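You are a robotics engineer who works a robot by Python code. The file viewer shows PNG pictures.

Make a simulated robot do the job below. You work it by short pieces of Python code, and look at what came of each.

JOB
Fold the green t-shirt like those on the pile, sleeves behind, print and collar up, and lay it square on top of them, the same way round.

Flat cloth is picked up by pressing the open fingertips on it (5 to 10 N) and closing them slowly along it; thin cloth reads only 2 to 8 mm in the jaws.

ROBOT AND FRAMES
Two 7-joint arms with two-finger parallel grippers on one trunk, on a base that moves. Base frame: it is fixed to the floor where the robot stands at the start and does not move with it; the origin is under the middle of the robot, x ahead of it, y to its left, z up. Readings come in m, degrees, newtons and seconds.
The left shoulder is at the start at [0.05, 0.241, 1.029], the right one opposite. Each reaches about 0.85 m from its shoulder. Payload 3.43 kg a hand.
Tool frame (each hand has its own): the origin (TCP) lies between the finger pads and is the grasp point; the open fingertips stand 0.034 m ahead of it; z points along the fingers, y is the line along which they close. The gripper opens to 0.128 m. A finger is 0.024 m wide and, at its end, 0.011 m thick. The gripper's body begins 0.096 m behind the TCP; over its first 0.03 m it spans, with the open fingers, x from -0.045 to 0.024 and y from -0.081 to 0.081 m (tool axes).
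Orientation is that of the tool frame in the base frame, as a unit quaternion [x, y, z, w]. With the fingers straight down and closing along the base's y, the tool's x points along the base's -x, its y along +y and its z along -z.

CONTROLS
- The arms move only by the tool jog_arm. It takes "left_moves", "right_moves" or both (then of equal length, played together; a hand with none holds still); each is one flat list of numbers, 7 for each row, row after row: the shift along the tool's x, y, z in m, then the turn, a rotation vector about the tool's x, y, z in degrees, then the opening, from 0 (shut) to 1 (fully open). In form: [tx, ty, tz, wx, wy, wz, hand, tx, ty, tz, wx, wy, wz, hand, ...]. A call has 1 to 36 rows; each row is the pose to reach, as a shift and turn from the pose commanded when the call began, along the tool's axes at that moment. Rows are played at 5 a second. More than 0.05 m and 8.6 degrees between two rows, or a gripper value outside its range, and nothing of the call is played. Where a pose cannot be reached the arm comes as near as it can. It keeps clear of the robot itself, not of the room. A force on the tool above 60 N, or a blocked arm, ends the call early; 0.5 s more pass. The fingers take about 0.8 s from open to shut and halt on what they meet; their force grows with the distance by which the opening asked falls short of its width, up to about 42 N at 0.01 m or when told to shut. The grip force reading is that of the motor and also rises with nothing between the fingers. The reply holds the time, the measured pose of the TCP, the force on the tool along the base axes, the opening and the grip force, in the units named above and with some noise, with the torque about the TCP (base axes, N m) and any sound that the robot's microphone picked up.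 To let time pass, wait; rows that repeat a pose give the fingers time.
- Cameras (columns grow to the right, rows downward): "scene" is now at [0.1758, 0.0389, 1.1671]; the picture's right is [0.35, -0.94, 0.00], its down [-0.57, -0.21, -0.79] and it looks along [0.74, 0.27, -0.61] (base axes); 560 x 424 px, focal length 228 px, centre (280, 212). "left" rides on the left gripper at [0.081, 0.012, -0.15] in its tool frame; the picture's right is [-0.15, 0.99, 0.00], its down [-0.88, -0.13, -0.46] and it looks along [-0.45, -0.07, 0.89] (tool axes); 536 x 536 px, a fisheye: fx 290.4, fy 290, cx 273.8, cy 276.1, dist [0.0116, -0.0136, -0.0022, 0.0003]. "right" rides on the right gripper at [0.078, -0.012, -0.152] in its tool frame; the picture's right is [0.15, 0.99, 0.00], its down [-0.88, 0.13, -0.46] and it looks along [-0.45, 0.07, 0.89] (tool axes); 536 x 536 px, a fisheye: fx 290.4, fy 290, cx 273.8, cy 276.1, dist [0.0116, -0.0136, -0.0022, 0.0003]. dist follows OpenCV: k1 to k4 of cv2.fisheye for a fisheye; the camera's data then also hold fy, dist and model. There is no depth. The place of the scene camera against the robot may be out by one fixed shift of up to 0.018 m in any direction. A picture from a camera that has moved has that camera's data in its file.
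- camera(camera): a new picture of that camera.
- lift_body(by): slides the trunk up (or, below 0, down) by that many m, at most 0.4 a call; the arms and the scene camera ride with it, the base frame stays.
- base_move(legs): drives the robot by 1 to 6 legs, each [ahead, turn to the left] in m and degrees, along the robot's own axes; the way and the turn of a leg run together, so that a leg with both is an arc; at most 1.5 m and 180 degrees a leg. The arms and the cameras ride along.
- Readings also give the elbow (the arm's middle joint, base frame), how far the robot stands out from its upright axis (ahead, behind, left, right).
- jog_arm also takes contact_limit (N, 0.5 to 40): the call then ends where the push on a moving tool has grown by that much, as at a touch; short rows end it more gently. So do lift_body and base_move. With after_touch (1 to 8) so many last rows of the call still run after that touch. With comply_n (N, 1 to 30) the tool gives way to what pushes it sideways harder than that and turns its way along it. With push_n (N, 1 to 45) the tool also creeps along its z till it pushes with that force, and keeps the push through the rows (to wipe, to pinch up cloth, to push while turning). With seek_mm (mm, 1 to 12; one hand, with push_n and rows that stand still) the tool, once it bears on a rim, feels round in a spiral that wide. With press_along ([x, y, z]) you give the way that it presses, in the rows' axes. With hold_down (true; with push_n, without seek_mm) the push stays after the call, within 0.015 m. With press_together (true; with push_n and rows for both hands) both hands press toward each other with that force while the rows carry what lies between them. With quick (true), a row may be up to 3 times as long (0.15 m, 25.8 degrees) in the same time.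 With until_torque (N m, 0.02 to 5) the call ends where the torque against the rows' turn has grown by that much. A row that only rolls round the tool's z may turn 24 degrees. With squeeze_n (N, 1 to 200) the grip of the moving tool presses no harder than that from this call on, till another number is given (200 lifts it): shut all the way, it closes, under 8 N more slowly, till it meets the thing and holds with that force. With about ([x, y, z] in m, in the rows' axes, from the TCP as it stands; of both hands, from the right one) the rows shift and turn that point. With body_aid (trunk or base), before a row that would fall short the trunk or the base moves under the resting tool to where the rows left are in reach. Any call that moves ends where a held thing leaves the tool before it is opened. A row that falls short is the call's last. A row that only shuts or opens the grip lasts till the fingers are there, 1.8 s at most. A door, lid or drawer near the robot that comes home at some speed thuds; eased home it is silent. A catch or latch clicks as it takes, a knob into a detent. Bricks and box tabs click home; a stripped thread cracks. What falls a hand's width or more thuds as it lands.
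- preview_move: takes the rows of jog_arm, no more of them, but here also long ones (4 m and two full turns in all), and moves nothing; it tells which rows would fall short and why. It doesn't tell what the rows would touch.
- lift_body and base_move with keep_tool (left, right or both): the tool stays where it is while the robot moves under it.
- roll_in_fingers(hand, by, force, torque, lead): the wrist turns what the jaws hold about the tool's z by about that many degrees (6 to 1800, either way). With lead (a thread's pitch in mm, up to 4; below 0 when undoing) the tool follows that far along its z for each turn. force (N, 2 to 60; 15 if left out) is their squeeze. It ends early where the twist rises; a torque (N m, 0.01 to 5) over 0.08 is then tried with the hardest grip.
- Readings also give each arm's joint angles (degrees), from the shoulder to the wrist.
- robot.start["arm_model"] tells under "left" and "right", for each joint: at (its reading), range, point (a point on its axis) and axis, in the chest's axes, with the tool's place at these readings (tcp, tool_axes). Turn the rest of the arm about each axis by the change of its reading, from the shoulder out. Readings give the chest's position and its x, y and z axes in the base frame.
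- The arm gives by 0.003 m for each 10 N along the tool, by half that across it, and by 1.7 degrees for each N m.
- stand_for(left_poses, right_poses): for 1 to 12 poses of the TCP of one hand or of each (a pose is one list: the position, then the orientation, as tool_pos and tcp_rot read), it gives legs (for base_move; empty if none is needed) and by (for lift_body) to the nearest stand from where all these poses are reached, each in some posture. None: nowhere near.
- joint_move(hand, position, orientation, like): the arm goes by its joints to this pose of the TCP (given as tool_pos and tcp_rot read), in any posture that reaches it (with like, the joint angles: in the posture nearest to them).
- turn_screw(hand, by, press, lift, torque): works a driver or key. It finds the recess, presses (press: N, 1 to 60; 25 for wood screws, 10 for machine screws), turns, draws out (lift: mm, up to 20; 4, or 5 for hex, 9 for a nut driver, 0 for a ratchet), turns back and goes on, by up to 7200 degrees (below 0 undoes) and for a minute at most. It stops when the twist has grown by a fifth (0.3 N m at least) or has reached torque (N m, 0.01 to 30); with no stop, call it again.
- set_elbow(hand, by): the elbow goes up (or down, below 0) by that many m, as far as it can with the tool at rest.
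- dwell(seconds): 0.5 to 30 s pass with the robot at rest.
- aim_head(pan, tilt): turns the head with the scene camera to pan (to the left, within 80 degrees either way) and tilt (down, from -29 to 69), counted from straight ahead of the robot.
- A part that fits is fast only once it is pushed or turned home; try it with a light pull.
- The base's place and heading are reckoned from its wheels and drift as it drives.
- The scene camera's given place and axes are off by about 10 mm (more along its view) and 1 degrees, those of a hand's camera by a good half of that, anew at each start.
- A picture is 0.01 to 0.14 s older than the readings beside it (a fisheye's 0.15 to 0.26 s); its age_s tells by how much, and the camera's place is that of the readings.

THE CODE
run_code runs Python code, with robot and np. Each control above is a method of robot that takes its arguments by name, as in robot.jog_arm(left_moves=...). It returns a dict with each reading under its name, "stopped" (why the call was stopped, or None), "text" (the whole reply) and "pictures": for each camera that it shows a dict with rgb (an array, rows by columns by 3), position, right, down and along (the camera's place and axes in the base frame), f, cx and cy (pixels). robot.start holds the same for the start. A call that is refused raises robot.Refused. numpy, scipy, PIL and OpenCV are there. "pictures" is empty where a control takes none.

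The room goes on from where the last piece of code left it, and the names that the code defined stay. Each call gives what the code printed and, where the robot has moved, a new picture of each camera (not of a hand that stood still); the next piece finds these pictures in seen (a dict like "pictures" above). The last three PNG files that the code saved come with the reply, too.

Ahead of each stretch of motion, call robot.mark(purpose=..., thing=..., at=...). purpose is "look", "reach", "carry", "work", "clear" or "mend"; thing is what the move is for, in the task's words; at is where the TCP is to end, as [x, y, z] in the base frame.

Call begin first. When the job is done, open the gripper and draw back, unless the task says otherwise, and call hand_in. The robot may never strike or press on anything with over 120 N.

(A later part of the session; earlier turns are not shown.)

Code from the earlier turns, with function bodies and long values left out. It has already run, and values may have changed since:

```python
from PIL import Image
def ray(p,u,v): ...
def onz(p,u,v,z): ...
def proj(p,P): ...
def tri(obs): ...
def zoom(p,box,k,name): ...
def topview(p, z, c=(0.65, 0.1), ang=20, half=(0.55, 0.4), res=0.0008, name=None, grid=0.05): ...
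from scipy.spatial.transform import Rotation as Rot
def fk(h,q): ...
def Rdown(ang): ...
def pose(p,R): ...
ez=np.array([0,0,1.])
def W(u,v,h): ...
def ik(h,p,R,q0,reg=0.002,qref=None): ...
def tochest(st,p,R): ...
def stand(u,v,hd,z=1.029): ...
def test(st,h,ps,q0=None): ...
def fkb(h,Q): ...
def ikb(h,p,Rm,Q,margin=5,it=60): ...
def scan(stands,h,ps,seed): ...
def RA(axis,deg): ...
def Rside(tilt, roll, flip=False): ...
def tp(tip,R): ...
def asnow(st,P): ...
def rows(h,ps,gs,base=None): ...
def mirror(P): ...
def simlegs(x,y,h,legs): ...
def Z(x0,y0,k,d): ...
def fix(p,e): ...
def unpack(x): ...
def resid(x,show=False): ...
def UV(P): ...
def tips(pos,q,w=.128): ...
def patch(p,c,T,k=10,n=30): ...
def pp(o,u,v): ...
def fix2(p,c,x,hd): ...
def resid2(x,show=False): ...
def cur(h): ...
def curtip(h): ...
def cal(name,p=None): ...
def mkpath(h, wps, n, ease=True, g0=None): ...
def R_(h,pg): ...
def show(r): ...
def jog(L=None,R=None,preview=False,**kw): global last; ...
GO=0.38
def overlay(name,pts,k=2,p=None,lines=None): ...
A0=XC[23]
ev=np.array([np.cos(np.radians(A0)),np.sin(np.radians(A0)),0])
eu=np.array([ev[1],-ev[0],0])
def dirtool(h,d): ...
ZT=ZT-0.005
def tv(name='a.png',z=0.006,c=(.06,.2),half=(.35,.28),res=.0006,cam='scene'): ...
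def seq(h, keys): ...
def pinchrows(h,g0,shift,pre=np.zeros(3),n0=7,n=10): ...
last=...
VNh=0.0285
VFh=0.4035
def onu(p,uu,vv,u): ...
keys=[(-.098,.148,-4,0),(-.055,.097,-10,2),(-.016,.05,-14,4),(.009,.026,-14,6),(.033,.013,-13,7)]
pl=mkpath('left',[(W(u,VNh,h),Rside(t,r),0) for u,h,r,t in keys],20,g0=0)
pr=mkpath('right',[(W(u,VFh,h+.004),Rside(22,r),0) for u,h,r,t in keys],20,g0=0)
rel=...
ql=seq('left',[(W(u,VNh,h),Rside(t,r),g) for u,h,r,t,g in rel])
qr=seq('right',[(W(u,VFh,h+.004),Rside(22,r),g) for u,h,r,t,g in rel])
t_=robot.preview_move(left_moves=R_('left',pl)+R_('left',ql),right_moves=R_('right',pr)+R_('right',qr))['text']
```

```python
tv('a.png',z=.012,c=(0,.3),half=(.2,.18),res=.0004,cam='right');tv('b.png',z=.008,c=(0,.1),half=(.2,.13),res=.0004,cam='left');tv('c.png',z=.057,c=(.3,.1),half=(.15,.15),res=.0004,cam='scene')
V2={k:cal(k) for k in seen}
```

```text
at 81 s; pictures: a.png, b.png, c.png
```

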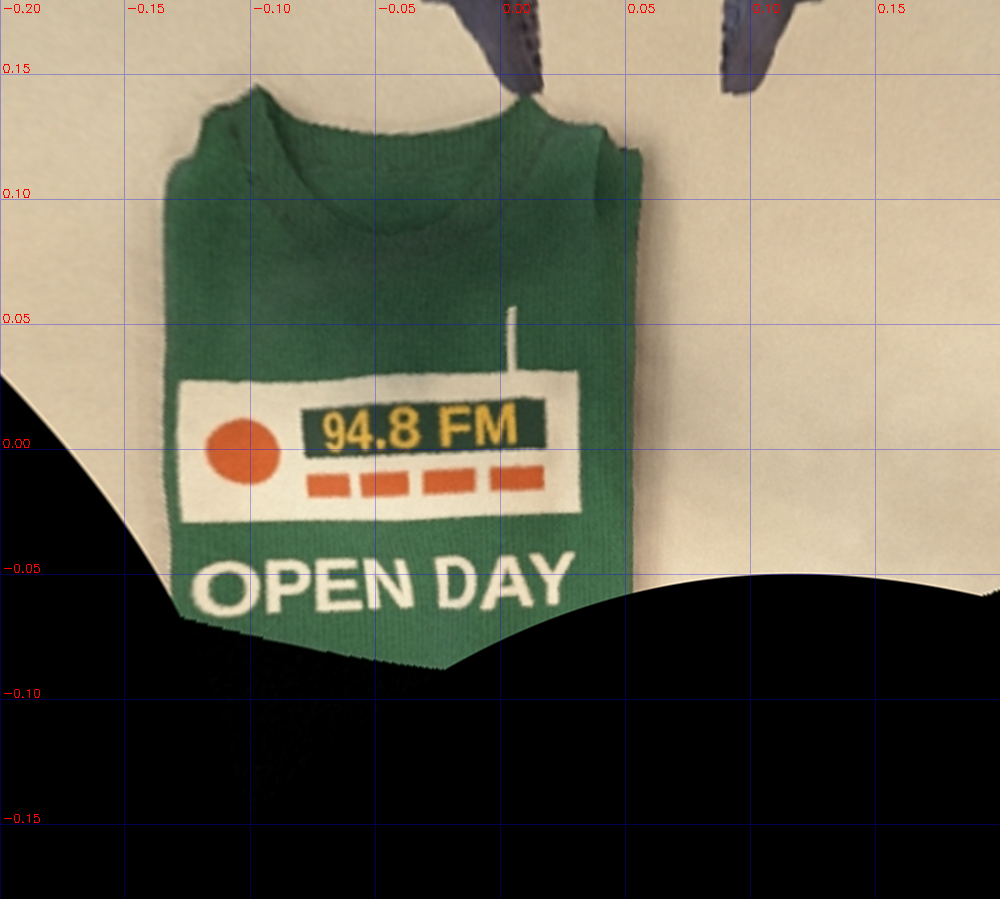

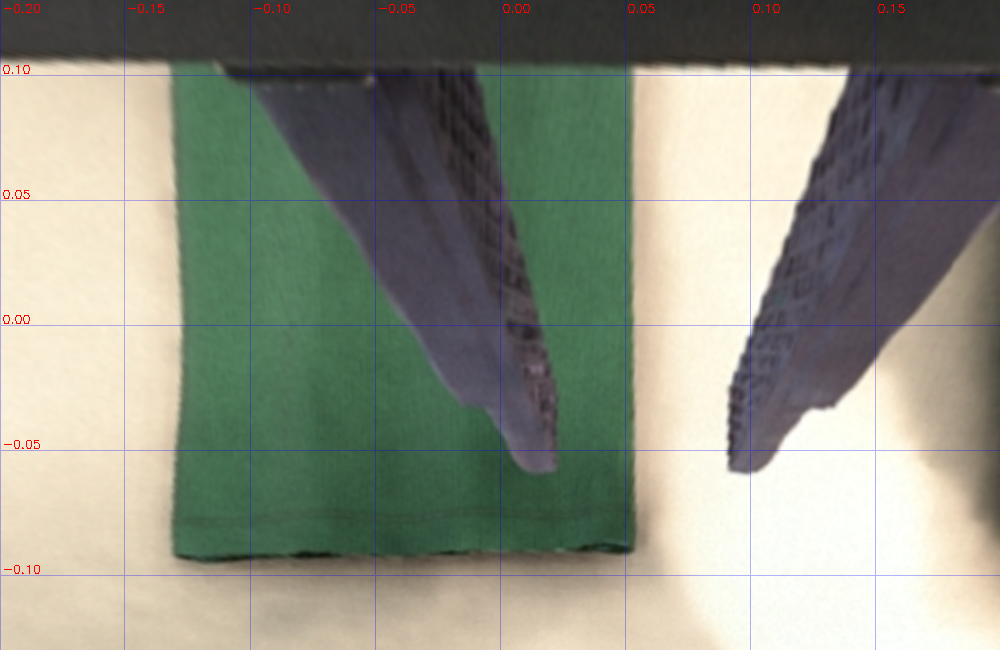

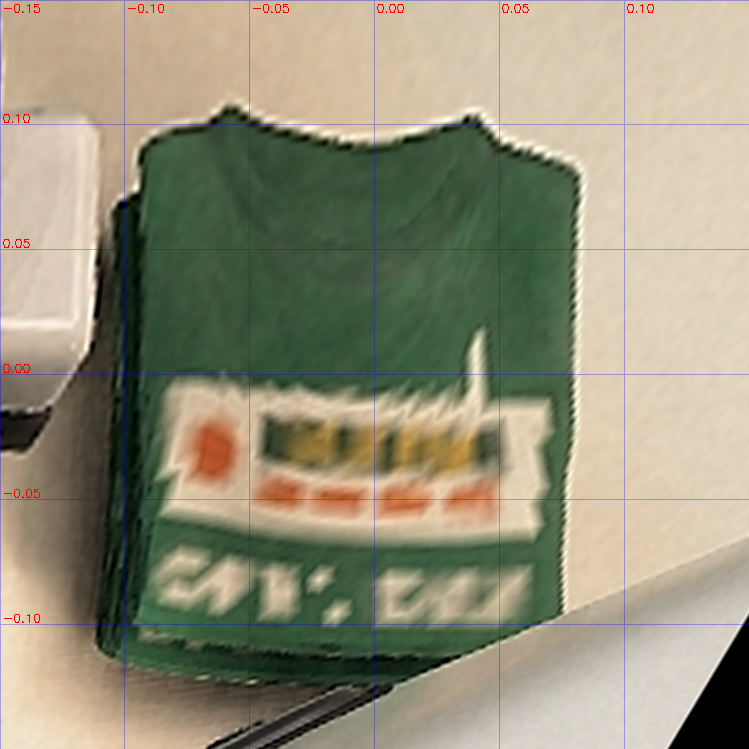

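```python
def Rmid(h,vt,pitch,yaw=0):
    sg=1 if h=='left' else -1
    return RA(ez,yaw)*RA(eu,pitch)*RA(ev,-sg*vt)*Rdown(A0+sg*90)
UC=-.039;VM=.214;HS=.062;UP=.292
def both(uc,v,h,pitch,vt=22,yaw=0,hs=None):
    hs=HS if hs is None else hs;d=RA(ez,yaw).apply(eu)*hs
    return (W(uc,v,h)-d,Rmid('left',vt,pitch,yaw)),(W(uc,v,h)+d,Rmid('right',vt,pitch,yaw))
K=[(UC,VM,.0,0),(UC,VM,.1,0),(UC+.02,VM,.24,10),(.13,.23,.28,22),(UP,.255,.26,28),(UP,.255,.225,28),(UP,.12,.15,30),(UP,.008,.07,30),(UP,-.03,.1,25)]
PL=[tp(*both(*k)[0]) for k in K];PR=[tp(*both(*k)[1]) for k in K]
grid=[(u,v,hd,z) for u,v in[(.091,-.282),(.11,-.315),(.13,-.35),(.105,-.35),(.15,-.385),(.115,-.385)] for hd in(17,22,27,32,37) for z in(1.088,)]
sts=[stand(*g) for g in grid];s2=np.array([90,30,-90,80,-90,80,-30.])
QL,eL=scan(sts,'left',PL,s2);QR,eR=scan(sts,'right',PR,s2)
for i in np.argsort(np.maximum(eL.max(1),eR.max(1)))[:14]: print(grid[i],np.round(eL[i]*1000).astype(int),np.round(eR[i]*1000).astype(int),np.round(QL[i,:,3]),np.round(QR[i,:,3]))
```

```text
(0.115, -0.385, 17, 1.088) [0 0 0 0 0 0 0 0 0] [11 10  0  0  0  0  0  0  6] [ 65.  66.  71.  77.  62.  66. 106. 125. 127.] [ 22.  22.  31.  63.  66.  70. 113. 137. 139.]
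(0.115, -0.385, 22, 1.088) [0 0 0 0 0 0 0 0 0] [ 0  0  0  0  0  0  0  7 19] [ 57.  57.  64.  71.  53.  58. 101. 121. 124.] [ 29.  30.  45.  71.  73.  76. 117. 139. 139.]
(0.105, -0.35, 17, 1.088) [0 0 0 0 0 0 0 0 0] [ 0  0  0  0  0  0  0 14 26] [ 78.  78.  82.  86.  71.  75. 110. 128. 130.] [ 41.  42.  53.  76.  76.  80. 120. 139. 139.]
(0.15, -0.385, 22, 1.088) [0 0 0 0 0 0 0 0 0] [ 6  5  0  0  0  0  0 16 29] [ 54.  55.  62.  72.  60.  64. 106. 127. 130.] [ 22.  22.  36.  69.  75.  78. 119. 139. 139.]
(0.15, -0.385, 17, 1.088) [0 0 0 0 0 0 0 0 0] [31 30  6  0  0  0  0  2 15] [ 63.  63.  69.  79.  68.  72. 111. 131. 133.] [ 22.  22.  22.  61.  68.  71. 115. 139. 139.]
(0.115, -0.385, 27, 1.088) [0 0 0 0 0 0 0 0 0] [ 0  0  0  0  0  0  0 19 31] [ 47.  47.  56.  63.  43.  48.  96. 117. 120.] [ 45.  45.  55.  78.  79.  82. 121. 139. 139.]
(0.13, -0.35, 17, 1.088) [0 0 0 0 0 0 0 0 0] [ 0  0  0  0  0  0  0 22 34] [ 76.  77.  81.  88.  75.  79. 114. 132. 134.] [ 34.  35.  48.  74.  78.  82. 121. 139. 139.]
(0.105, -0.35, 22, 1.088) [0 0 0 0 0 0 0 0 0] [ 0  0  0  0  0  0  0 27 38] [ 71.  72.  76.  80.  64.  68. 106. 124. 126.] [ 53.  53.  61.  82.  82.  86. 124. 139. 139.]
(0.115, -0.385, 32, 1.088) [0 0 0 0 5 0 0 0 0] [ 0  0  0  0  0  0  0 30 40] [ 33.  33.  46.  54.  34.  36.  91. 114. 117.] [ 56.  56.  64.  84.  84.  87. 125. 139. 139.]
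(0.15, -0.385, 27, 1.088) [0 0 0 0 0 0 0 0 0] [ 0  0  0  0  0  0  0 30 42] [ 44.  44.  54.  65.  51.  56. 101. 123. 126.] [ 35.  36.  48.  76.  81.  84. 123. 139. 139.]
(0.13, -0.35, 22, 1.088) [0 0 0 0 0 0 0 0 0] [ 0  0  0  0  0  0  0 35 47] [ 70.  70.  75.  82.  68.  72. 110. 129. 131.] [ 47.  48.  57.  81.  84.  87. 126. 139. 139.]
(0.105, -0.35, 27, 1.088) [0 0 0 0 0 0 0 0 0] [ 0  0  0  0  0  0  0 37 48] [ 63.  64.  70.  74.  56.  60. 101. 121. 123.] [ 62.  62.  69.  88.  88.  91. 128. 139. 139.]
(0.115, -0.385, 37, 1.088) [ 8  8  0  0 34 33  0  0  0] [ 0  0  0  0  0  0  0 38 48] [ 22.  22.  31.  44.  37.  39.  86. 110. 113.] [ 65.  65.  71.  89.  89.  92. 128. 139. 139.]
(0.11, -0.315, 17, 1.088) [0 0 0 0 0 0 0 0 0] [ 0  0  0  0  0  0  0 38 49] [ 88.  88.  91.  95.  81.  85. 117. 132. 134.] [ 57.  57.  65.  85.  87.  90. 127. 139. 139.]
at 81 s; pictures: none, as the robot has not moved
```

```python
K=[(UC,VM,.0,0),(UC,VM,.1,0),(UC+.02,VM,.24,10),(.13,.23,.28,22),(UP,.255,.26,25),(UP,.255,.225,25),(UP,.12,.15,25),(UP,.008,.07,22),(UP,-.025,.09,12),(UP,-.02,.14,5)]
PL=[tp(*both(*k)[0]) for k in K];PR=[tp(*both(*k)[1]) for k in K]
grid=[(u,v,hd,z) for u,v in[(.11,-.315),(.13,-.35),(.11,-.35),(.14,-.37),(.115,-.37)] for hd in(7,12,17,22) for z in(1.088,)]
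sts=[stand(*g) for g in grid]
QL,eL=scan(sts,'left',PL,s2);QR,eR=scan(sts,'right',PR,s2)
for i in np.argsort(np.maximum(eL.max(1),eR.max(1)))[:12]: print(grid[i],np.round(eL[i]*1000).astype(int),np.round(eR[i]*1000).astype(int),np.round(QL[i,:,3]),np.round(QR[i,:,3]))
def nowframe(st,P):
    p,R=tochest(st,P[:3],Rot.from_quat(P[3:]));Rz=RA(ez,last['robot x, y, heading'][2])
    return pose(Rz.apply(p)+np.array(last['chest position']),Rz*R)
for g in[(.11,-.35,17,1.088),(.125,-.35,15,1.088),(.115,-.37,20,1.088)]:
    st=stand(*g)
    a=[nowframe(st,tp(*both(UC,VM,.1,0)[0]))]+[nowframe(st,P) for P in PL];b=[nowframe(st,tp(*both(UC,VM,.1,0)[1]))]+[nowframe(st,P) for P in PR]
    print(g);jog(L=(a,[0]*len(a)),R=(b,[0]*len(b)),preview=True)
```

```text
(0.115, -0.37, 22, 1.088) [0 0 0 0 0 0 0 0 0 0] [0 0 0 0 0 0 0 0 0 0] [ 63.  64.  69.  75.  54.  58.  99. 119. 117. 109.] [ 40.  41.  52.  76.  73.  77. 116. 138. 136. 127.]
(0.11, -0.35, 17, 1.088) [0 0 0 0 0 0 0 0 0 0] [0 0 0 0 0 0 0 0 0 0] [ 78.  78.  82.  87.  68.  72. 107. 125. 123. 116.] [ 40.  40.  52.  75.  72.  76. 116. 138. 136. 127.]
(0.13, -0.35, 17, 1.088) [0 0 0 0 0 0 0 0 0 0] [0 0 0 0 0 0 0 0 0 0] [ 76.  77.  81.  88.  71.  75. 110. 128. 127. 119.] [ 34.  35.  48.  74.  74.  77. 117. 139. 137. 128.]
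(0.115, -0.37, 17, 1.088) [0 0 0 0 0 0 0 0 0 0] [1 0 0 0 0 0 0 0 0 0] [ 71.  71.  76.  82.  62.  67. 104. 123. 121. 114.] [ 22.  22.  41.  69.  66.  70. 111. 134. 132. 123.]
(0.14, -0.37, 22, 1.088) [0 0 0 0 0 0 0 0 0 0] [0 0 0 0 0 0 0 3 0 0] [ 62.  62.  68.  77.  59.  63. 103. 123. 121. 113.] [ 32.  33.  47.  74.  74.  78. 117. 139. 138. 128.]
(0.11, -0.315, 12, 1.088) [0 0 0 0 0 0 0 0 0 0] [0 0 0 0 0 0 0 5 0 0] [ 93.  94.  96. 100.  84.  87. 118. 133. 131. 125.] [ 47.  48.  57.  79.  77.  80. 119. 139. 138. 129.]
(0.11, -0.35, 12, 1.088) [0 0 0 0 0 0 0 0 0 0] [6 5 0 0 0 0 0 0 0 0] [ 84.  84.  87.  92.  75.  79. 112. 129. 127. 120.] [ 30.  30.  41.  68.  65.  69. 111. 134. 132. 122.]
(0.11, -0.315, 7, 1.088) [0 0 0 0 0 0 0 0 0 0] [7 6 0 0 0 0 0 0 0 0] [ 98.  98. 100. 105.  89.  93. 122. 136. 135. 129.] [ 41.  41.  48.  73.  70.  74. 114. 136. 134. 125.]
(0.11, -0.35, 22, 1.088) [0 0 0 0 0 0 0 0 0 0] [0 0 0 0 0 0 0 8 1 0] [ 71.  71.  76.  81.  60.  64. 103. 121. 119. 112.] [ 52.  52.  61.  82.  79.  82. 120. 139. 139. 130.]
(0.13, -0.35, 22, 1.088) [0 0 0 0 0 0 0 0 0 0] [ 0  0  0  0  0  0  0 14  7  0] [ 70.  70.  75.  82.  64.  68. 106. 124. 123. 115.] [ 47.  48.  57.  81.  80.  84. 121. 139. 139. 132.]
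(0.13, -0.35, 12, 1.088) [0 0 0 0 0 0 0 0 0 0] [14 14  0  0  0  0  0  0  0  0] [ 82.  83.  86.  93.  78.  82. 115. 132. 131. 124.] [ 33.  33.  35.  67.  67.  71. 112. 135. 133. 124.]
(0.11, -0.315, 17, 1.088) [0 0 0 0 0 0 0 0 0 0] [ 0  0  0  0  0  0  0 19 11  0] [ 88.  88.  91.  95.  77.  81. 113. 129. 128. 121.] [ 57.  57.  65.  85.  83.  86. 123. 139. 139. 133.]
(0.11, -0.35, 17, 1.088)
every row is in reach
(0.125, -0.35, 15, 1.088)
right hand would fall short: row 2 (row 2: the arm would meet the robot's body; short by 0.013 m and 0.0 degrees; another posture of the arm reaches the last pose; with body_aid the robot looks for a place from which the rows are in reach)
(0.115, -0.37, 20, 1.088)
every row is in reach
at 81 s; pictures: scene
```

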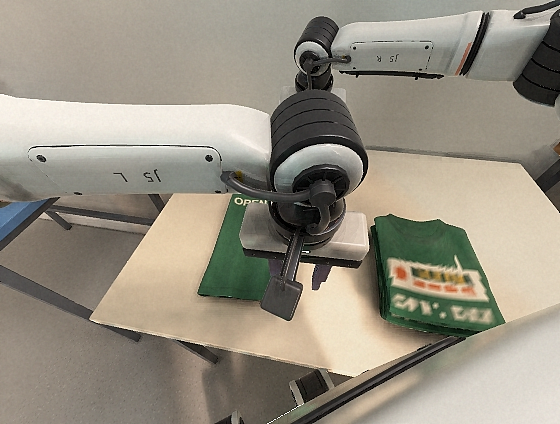

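```python
GO2=0.44
a,b=both(UC,VM,.08,0)
pl=mkpath('left',[(a[0],a[1],GO2)],16,g0=GO);pr=mkpath('right',[(b[0],b[1],GO2)],16,g0=GO)
t_=robot.preview_move(left_moves=R_('left',pl),right_moves=R_('right',pr))['text'];print(t_)
if t_.startswith('every'):
    robot.mark(purpose='reach',thing='green t-shirt',at=tp(*both(UC,VM,0,0)[0])[:3])
    jog(L=pl,R=pr)
```

```text
every row is in reach
t 84.4 stopped None
left tip [-0.1022  0.2128  0.0799] F [1.3, -2.6, 2.2] w 0.0553 gf 0.1 [90.7, -1.6, -85.4, 45.7, -71.7, 87.3, -72.5]
right tip [0.0219 0.2141 0.0799] F [4.1, 1.3, 2.6] w 0.0558 gf 0.0 [101.8, 60.7, -99.7, 113.6, -81.4, 66.4, -8.7]
at 84 s; pictures: scene, right, left
```

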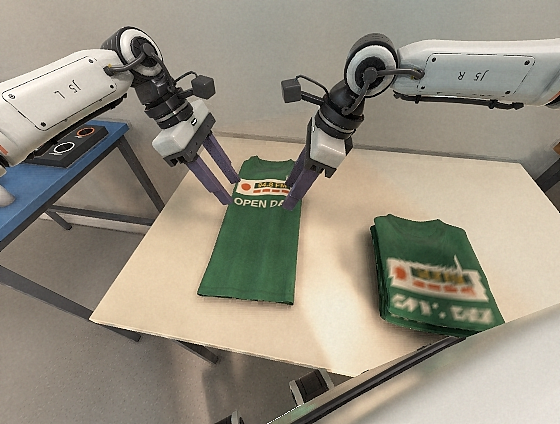

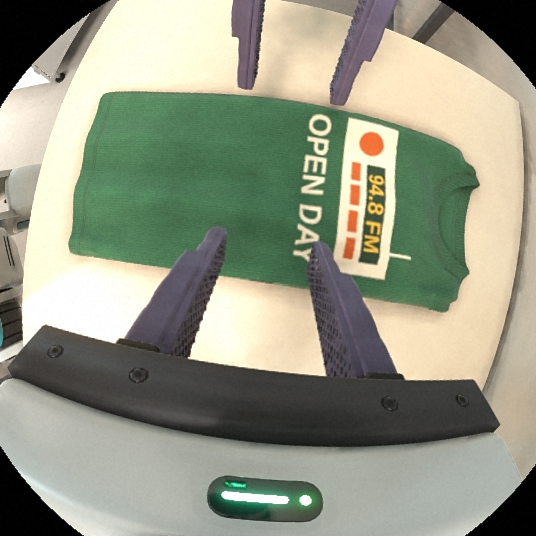

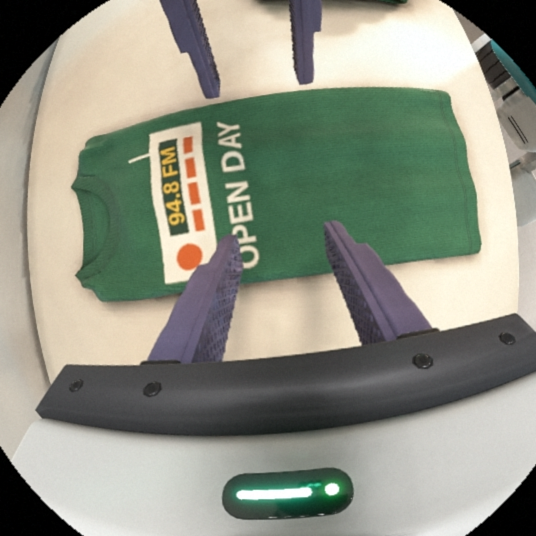

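```python
V3={k:cal(k) for k in seen}
last=robot.base_move(legs=[[-0.083,-32.4]],keep_tool='both');show(last);print(last['robot x, y, heading'],UV([*last['robot x, y, heading'][:2],ZT]))
last=robot.aim_head(pan=-3,tilt=48);show(last)
```

```text
t 89.7 stopped None
left tip [-0.1011  0.2162  0.0804] F [1.7, -4.0, 1.7] w 0.0553 gf 0.1 [90.5, 45.1, -85.9, 70.1, -71.6, 84.0, -62.9]
right tip [0.0231 0.2158 0.0797] F [2.8, -1.5, 1.9] w 0.0558 gf 0.0 [93.4, -5.6, -91.7, 40.8, -70.4, 76.3, -48.0]
[0.1759, -0.086, 19.9] [ 0.1093 -0.3611  0.    ]
t 90.9 stopped None
left tip [-0.1008  0.2163  0.0803] F [1.4, -3.3, 1.9] w 0.0553 gf 0.0 [90.4, 45.0, -85.9, 70.0, -71.6, 84.0, -62.9]
right tip [0.0233 0.2159 0.0797] F [2.9, -1.1, 2.3] w 0.0558 gf 0.1 [93.4, -5.5, -91.7, 41.0, -70.4, 76.2, -47.8]
at 91 s; pictures: scene, left
```

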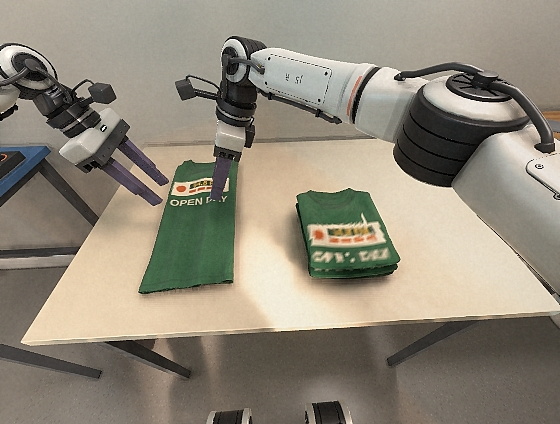

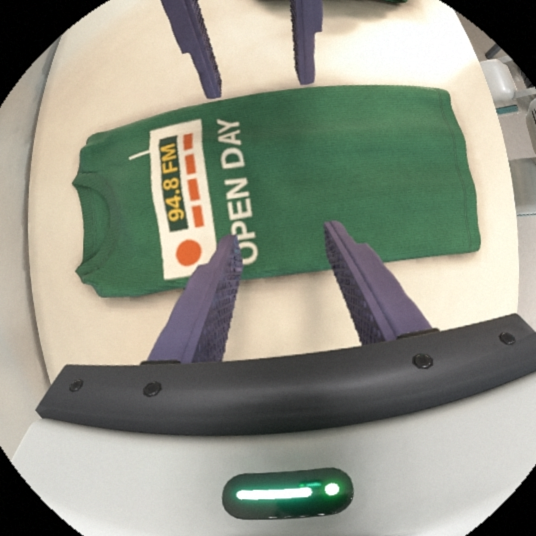

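```python
Rn=robot.camera(camera='right')['pictures']['right']
V4={'scene':cal('scene'),'left':cal('left'),'right':cal('right',Rn)}
def tvp(p,z,c,half,res=.0005): return topview(p,ZT+z,c=W(*c,0)[:2],ang=A0,half=half,res=res)
Image.fromarray(np.hstack([tvp(V4[k],.009,(-.04,.22),(.13,.25)) for k in('scene','left','right')])).save('a.png')
Image.fromarray(np.hstack([tvp(p,.057,(.3,.1),(.15,.15),.0004) for p in(V2['scene'],V4['scene'])])).save('b.png')
```

```text
at 91 s; pictures: a.png, b.png
```

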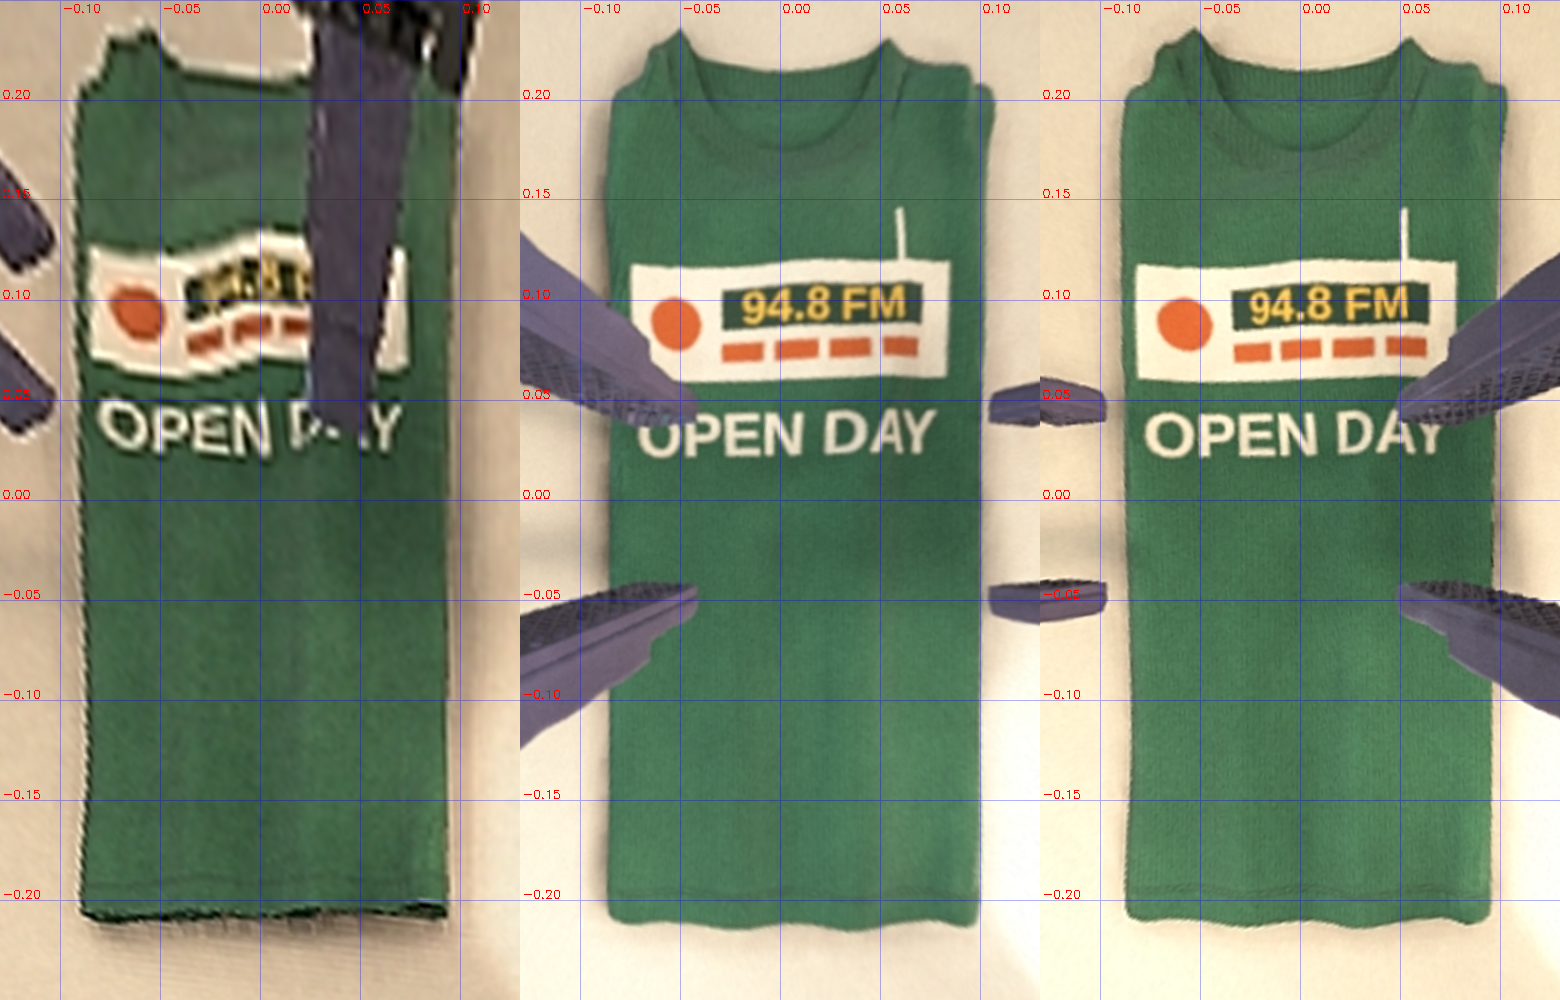

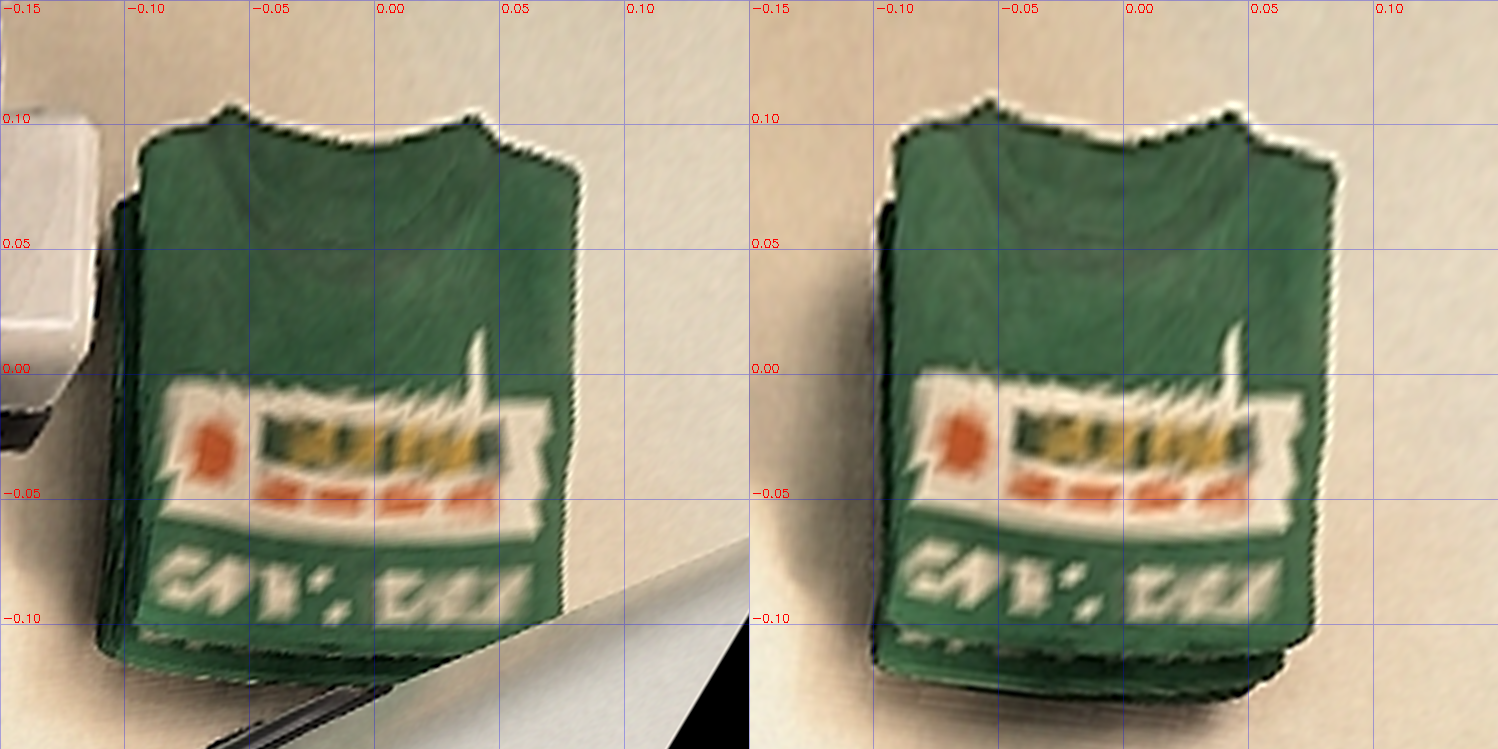

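View /workdir/runs/start0/a.png

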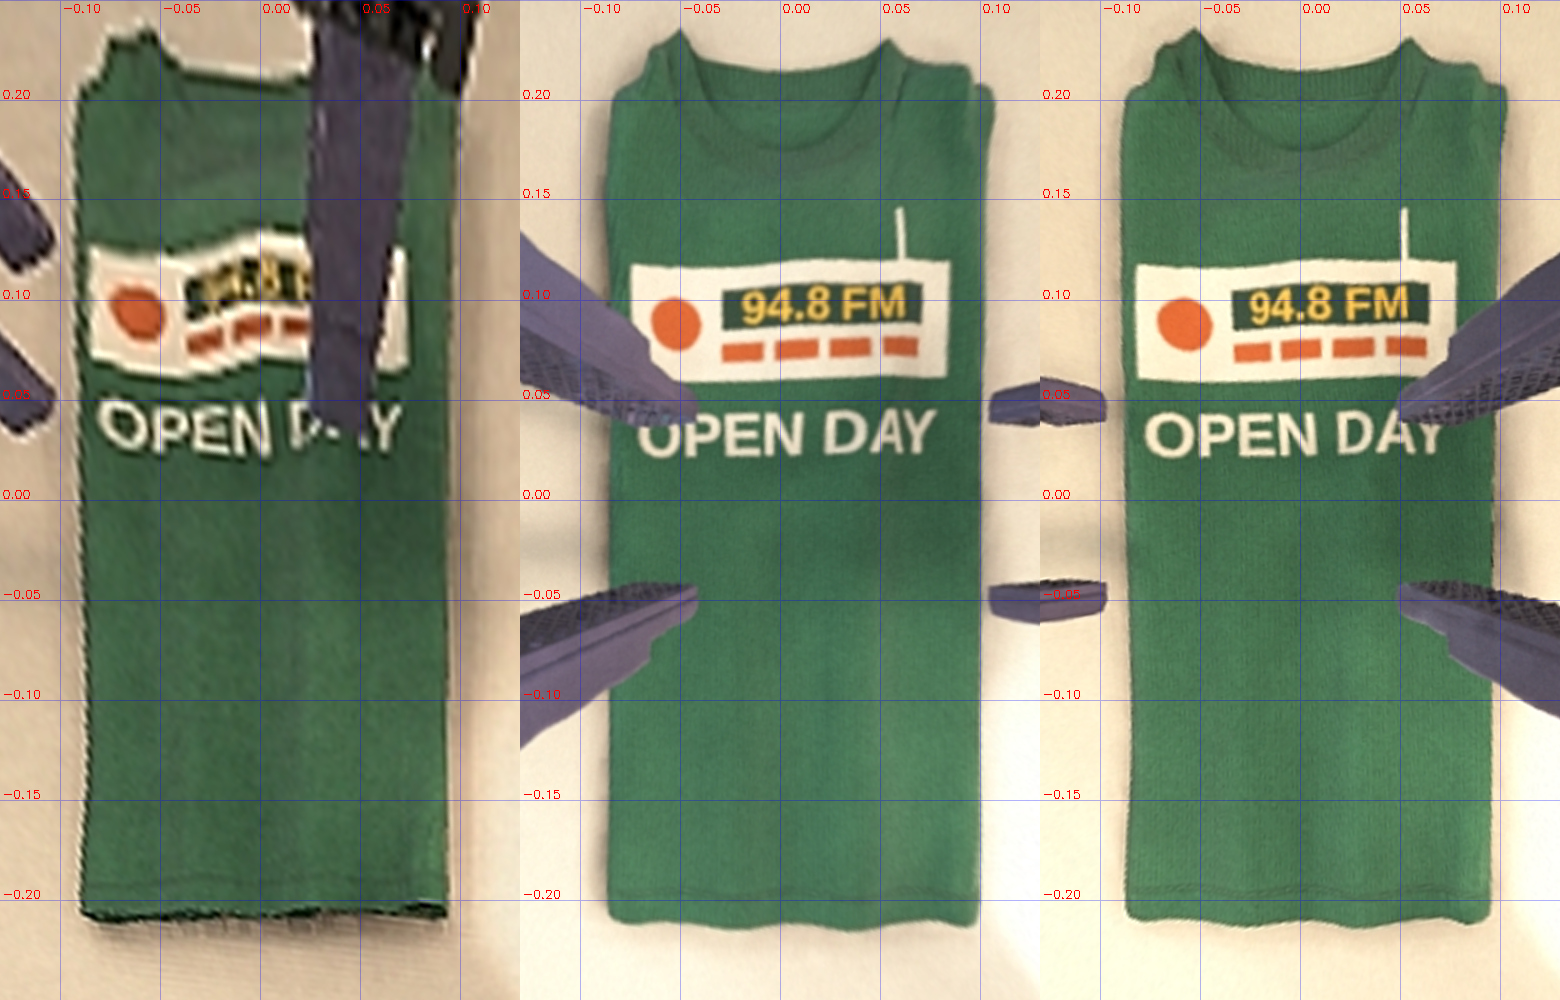

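View /workdir/runs/start0/b.png

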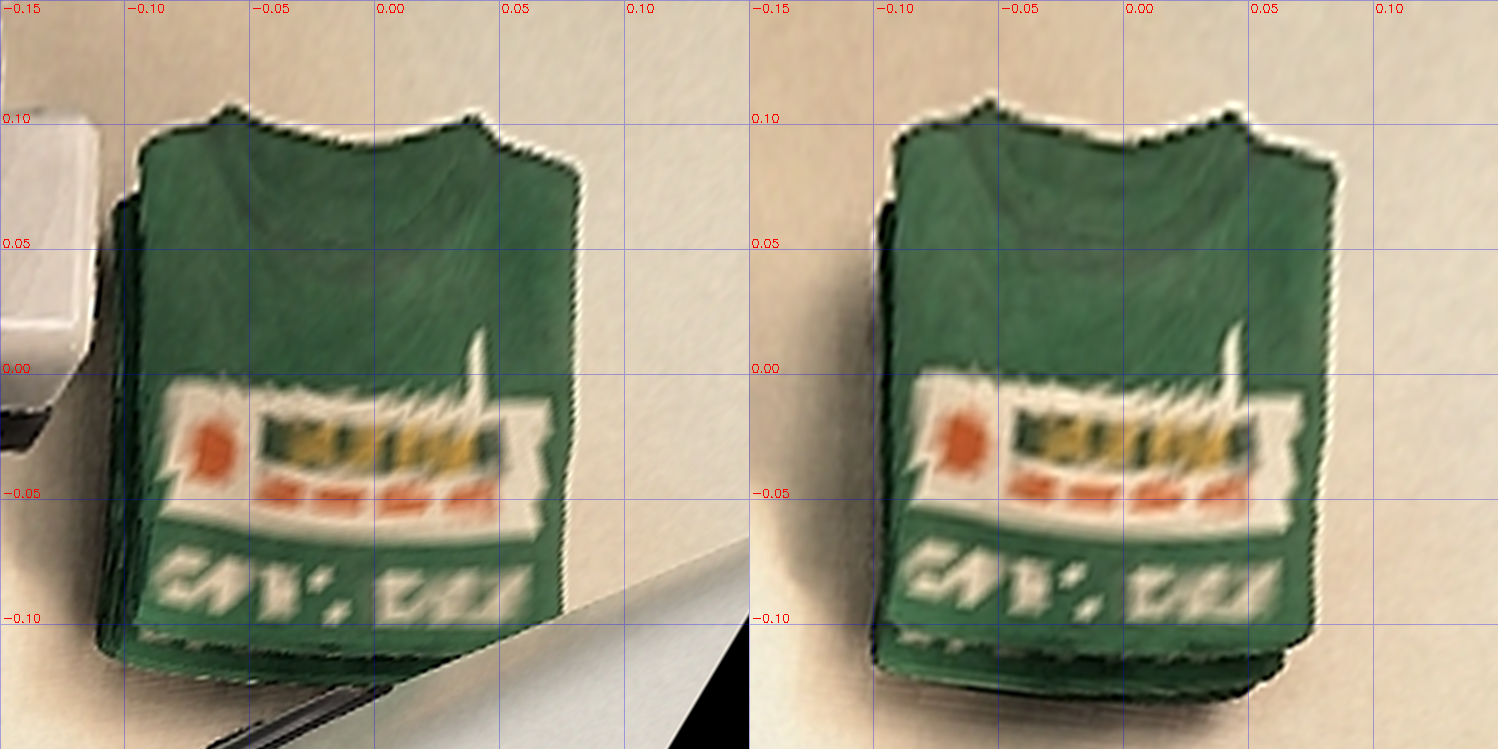

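```python
UC=-.035;VM=.219
a,b=both(UC,VM,.015,0,hs=.066)
robot.mark(purpose='reach',thing='green t-shirt',at=tp(*a)[:3])
pl=mkpath('left',[(a[0],a[1],GO2)],6,g0=GO2);pr=mkpath('right',[(b[0],b[1],GO2)],6,g0=GO2)
t_=robot.preview_move(left_moves=R_('left',pl),right_moves=R_('right',pr))['text'];print(t_)
if t_.startswith('every'): jog(L=pl,R=pr)
```

```text
every row is in reach
t 92.5 stopped None
left tip [-0.1011  0.2186  0.0146] F [1.6, -3.2, 3.6] w 0.0553 gf 0.0 [83.7, 44.4, -86.9, 68.8, -73.6, 77.6, -66.0]
right tip [0.0309 0.2189 0.0152] F [1.8, 0.1, 4.5] w 0.0558 gf 0.1 [87.1, -4.9, -93.7, 40.6, -72.7, 71.1, -50.5]
at 93 s; pictures: scene, right, left
```

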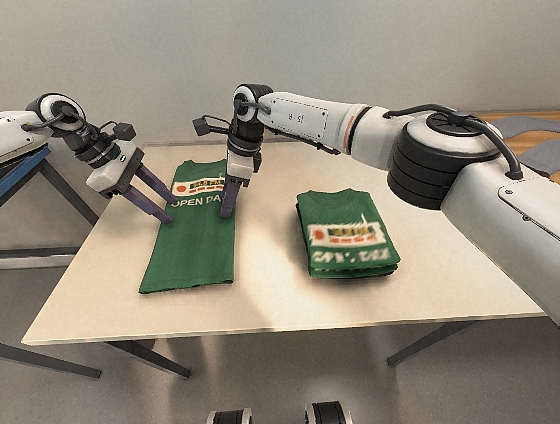

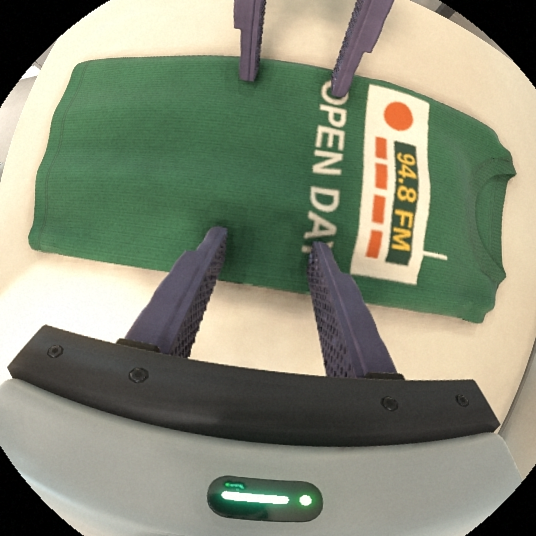

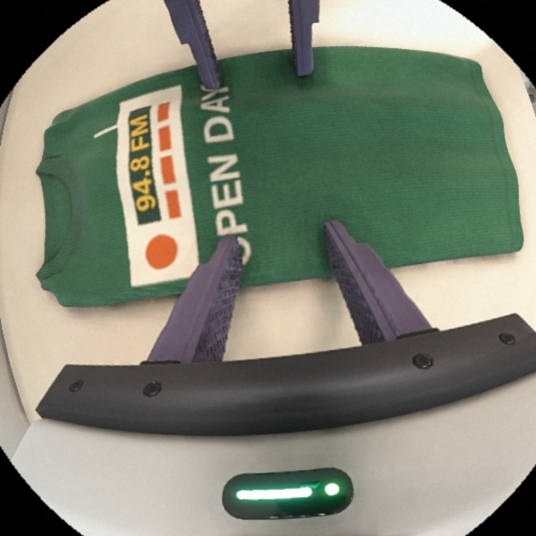

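```python
robot.mark(purpose='work',thing='green t-shirt',at=tp(*both(UC,VM,.007,0,hs=.066)[0])[:3])
def pinch2(h,sg):
    out=[];n0=8;gs=list(np.linspace(GO2,.11,11)[1:])+[0,0,0,0]
    for i in range(n0): out+=[0,0,0,0,0,0,GO2]
    for i,g in enumerate(gs): out+=dirtool(h,sg*eu*.00022*(i+1))+[0,0,0,float(g)]
    return out
last=robot.jog_arm(left_moves=pinch2('left',-1),right_moves=pinch2('right',1),push_n=10);show(last)
```

```text
t 113.1 stopped None
left tip [-0.0958  0.2189  0.006 ] F [1.4, -5.3, 12.4] w 0.0077 gf 17.2 [82.4, 43.8, -86.6, 68.3, -73.9, 76.3, -66.2]
right tip [0.0274 0.2185 0.006 ] F [2.1, -1.9, 11.7] w 0.0073 gf 18.1 [85.8, -5.9, -93.6, 38.7, -72.7, 70.4, -51.6]
at 113 s; pictures: scene, right, left
```

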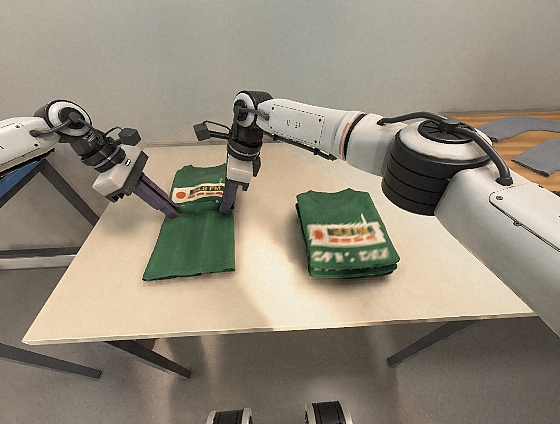

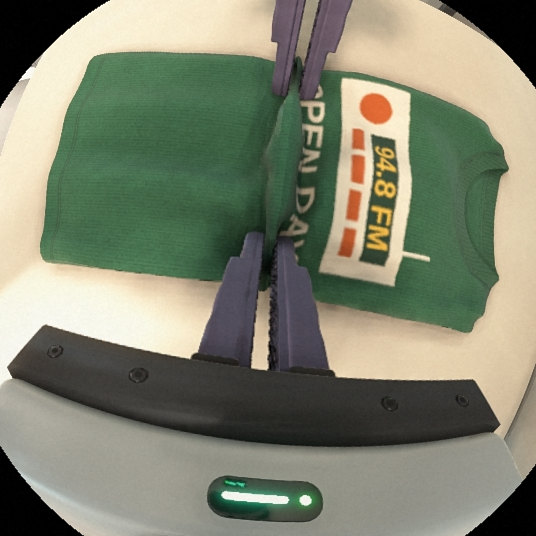

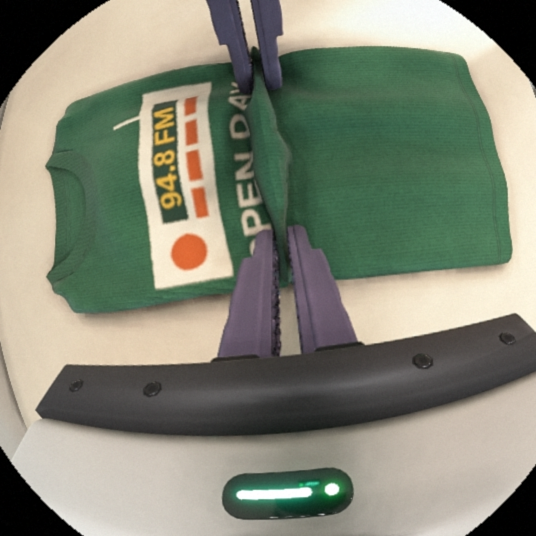

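```python
HS=.0622;UC=-.034
def bpath(keys,n,g=0,g0=0,**kw):
    B=[both(*k[:4],yaw=(k[4] if len(k)>4 else 0)) for k in keys]
    return mkpath('left',[(b[0][0],b[0][1],g) for b in B],n,g0=g0,**kw),mkpath('right',[(b[1][0],b[1][1],g) for b in B],n,g0=g0,**kw)
robot.mark(purpose='work',thing='green t-shirt',at=tp(*both(UC+.02,VM,.25,0)[0])[:3])
pl,pr=bpath([(UC,VM,.1,0),(UC+.003,VM,.2,0),(UC+.025,VM+.003,.26,3)],18)
t_=robot.preview_move(left_moves=R_('left',pl),right_moves=R_('right',pr))['text'];print(t_)
if t_.startswith('every'): jog(L=pl,R=pr)
```

```text
every row is in reach
t 117.2 stopped None
left tip [-0.0718  0.2231  0.2531] F [2.0, -2.8, 1.3] w 0.0077 gf 17.3 [106.1, 35.5, -79.2, 59.4, -70.8, 100.5, -56.8]
right tip [0.0525 0.2225 0.2551] F [2.4, 0.4, 1.3] w 0.0073 gf 17.2 [109.7, -8.6, -84.7, 27.1, -66.9, 92.8, -52.6]
at 118 s; pictures: scene, right, left
```

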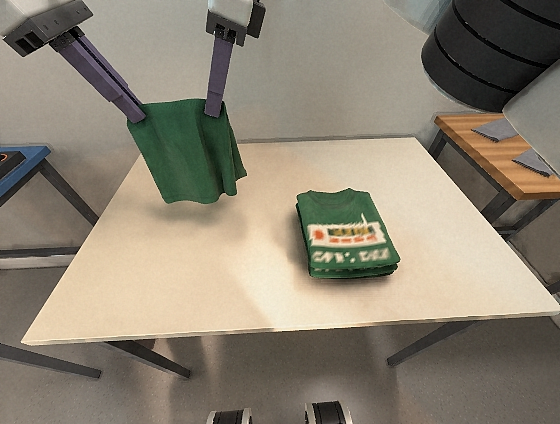

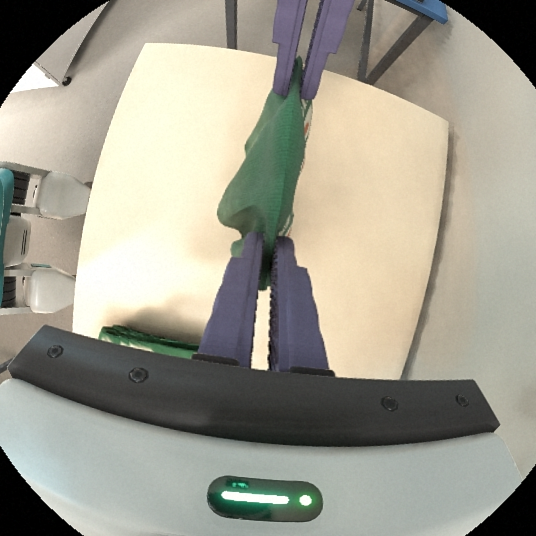

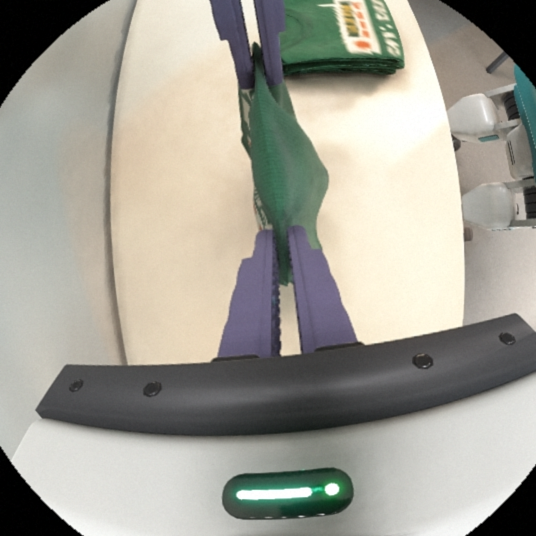

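```python
zoom(seen['scene'],(110,80,270,220),8,'a.png');zoom(seen['right'],(190,40,350,310),4,'b.png');zoom(seen['left'],(210,0,420,300),4,'c.png')
V5={k:cal(k) for k in seen}
def onv(p,uu,vv,v):
    o,d=ray(p,uu,vv);t=(v-UV(o)[1])/(d@ev);return UV(o+t*d)
for q in[(165,203),(205,204),(235,194),(246,175)]: print(q,onv(V5['scene'],*q,.2),onv(V5['scene'],*q,.235))
```

```text
(165, 203) [-0.0989  0.2     0.0636] [-0.1189  0.235   0.031 ]
(205, 204) [-0.0109  0.2     0.049 ] [-0.0232  0.235   0.0152]
(235, 194) [0.0644 0.2    0.0728] [0.0586 0.235  0.0411]
(246, 175) [0.0966 0.2    0.1256] [0.0937 0.235  0.0984]
at 118 s; pictures: a.png, b.png, c.png
```

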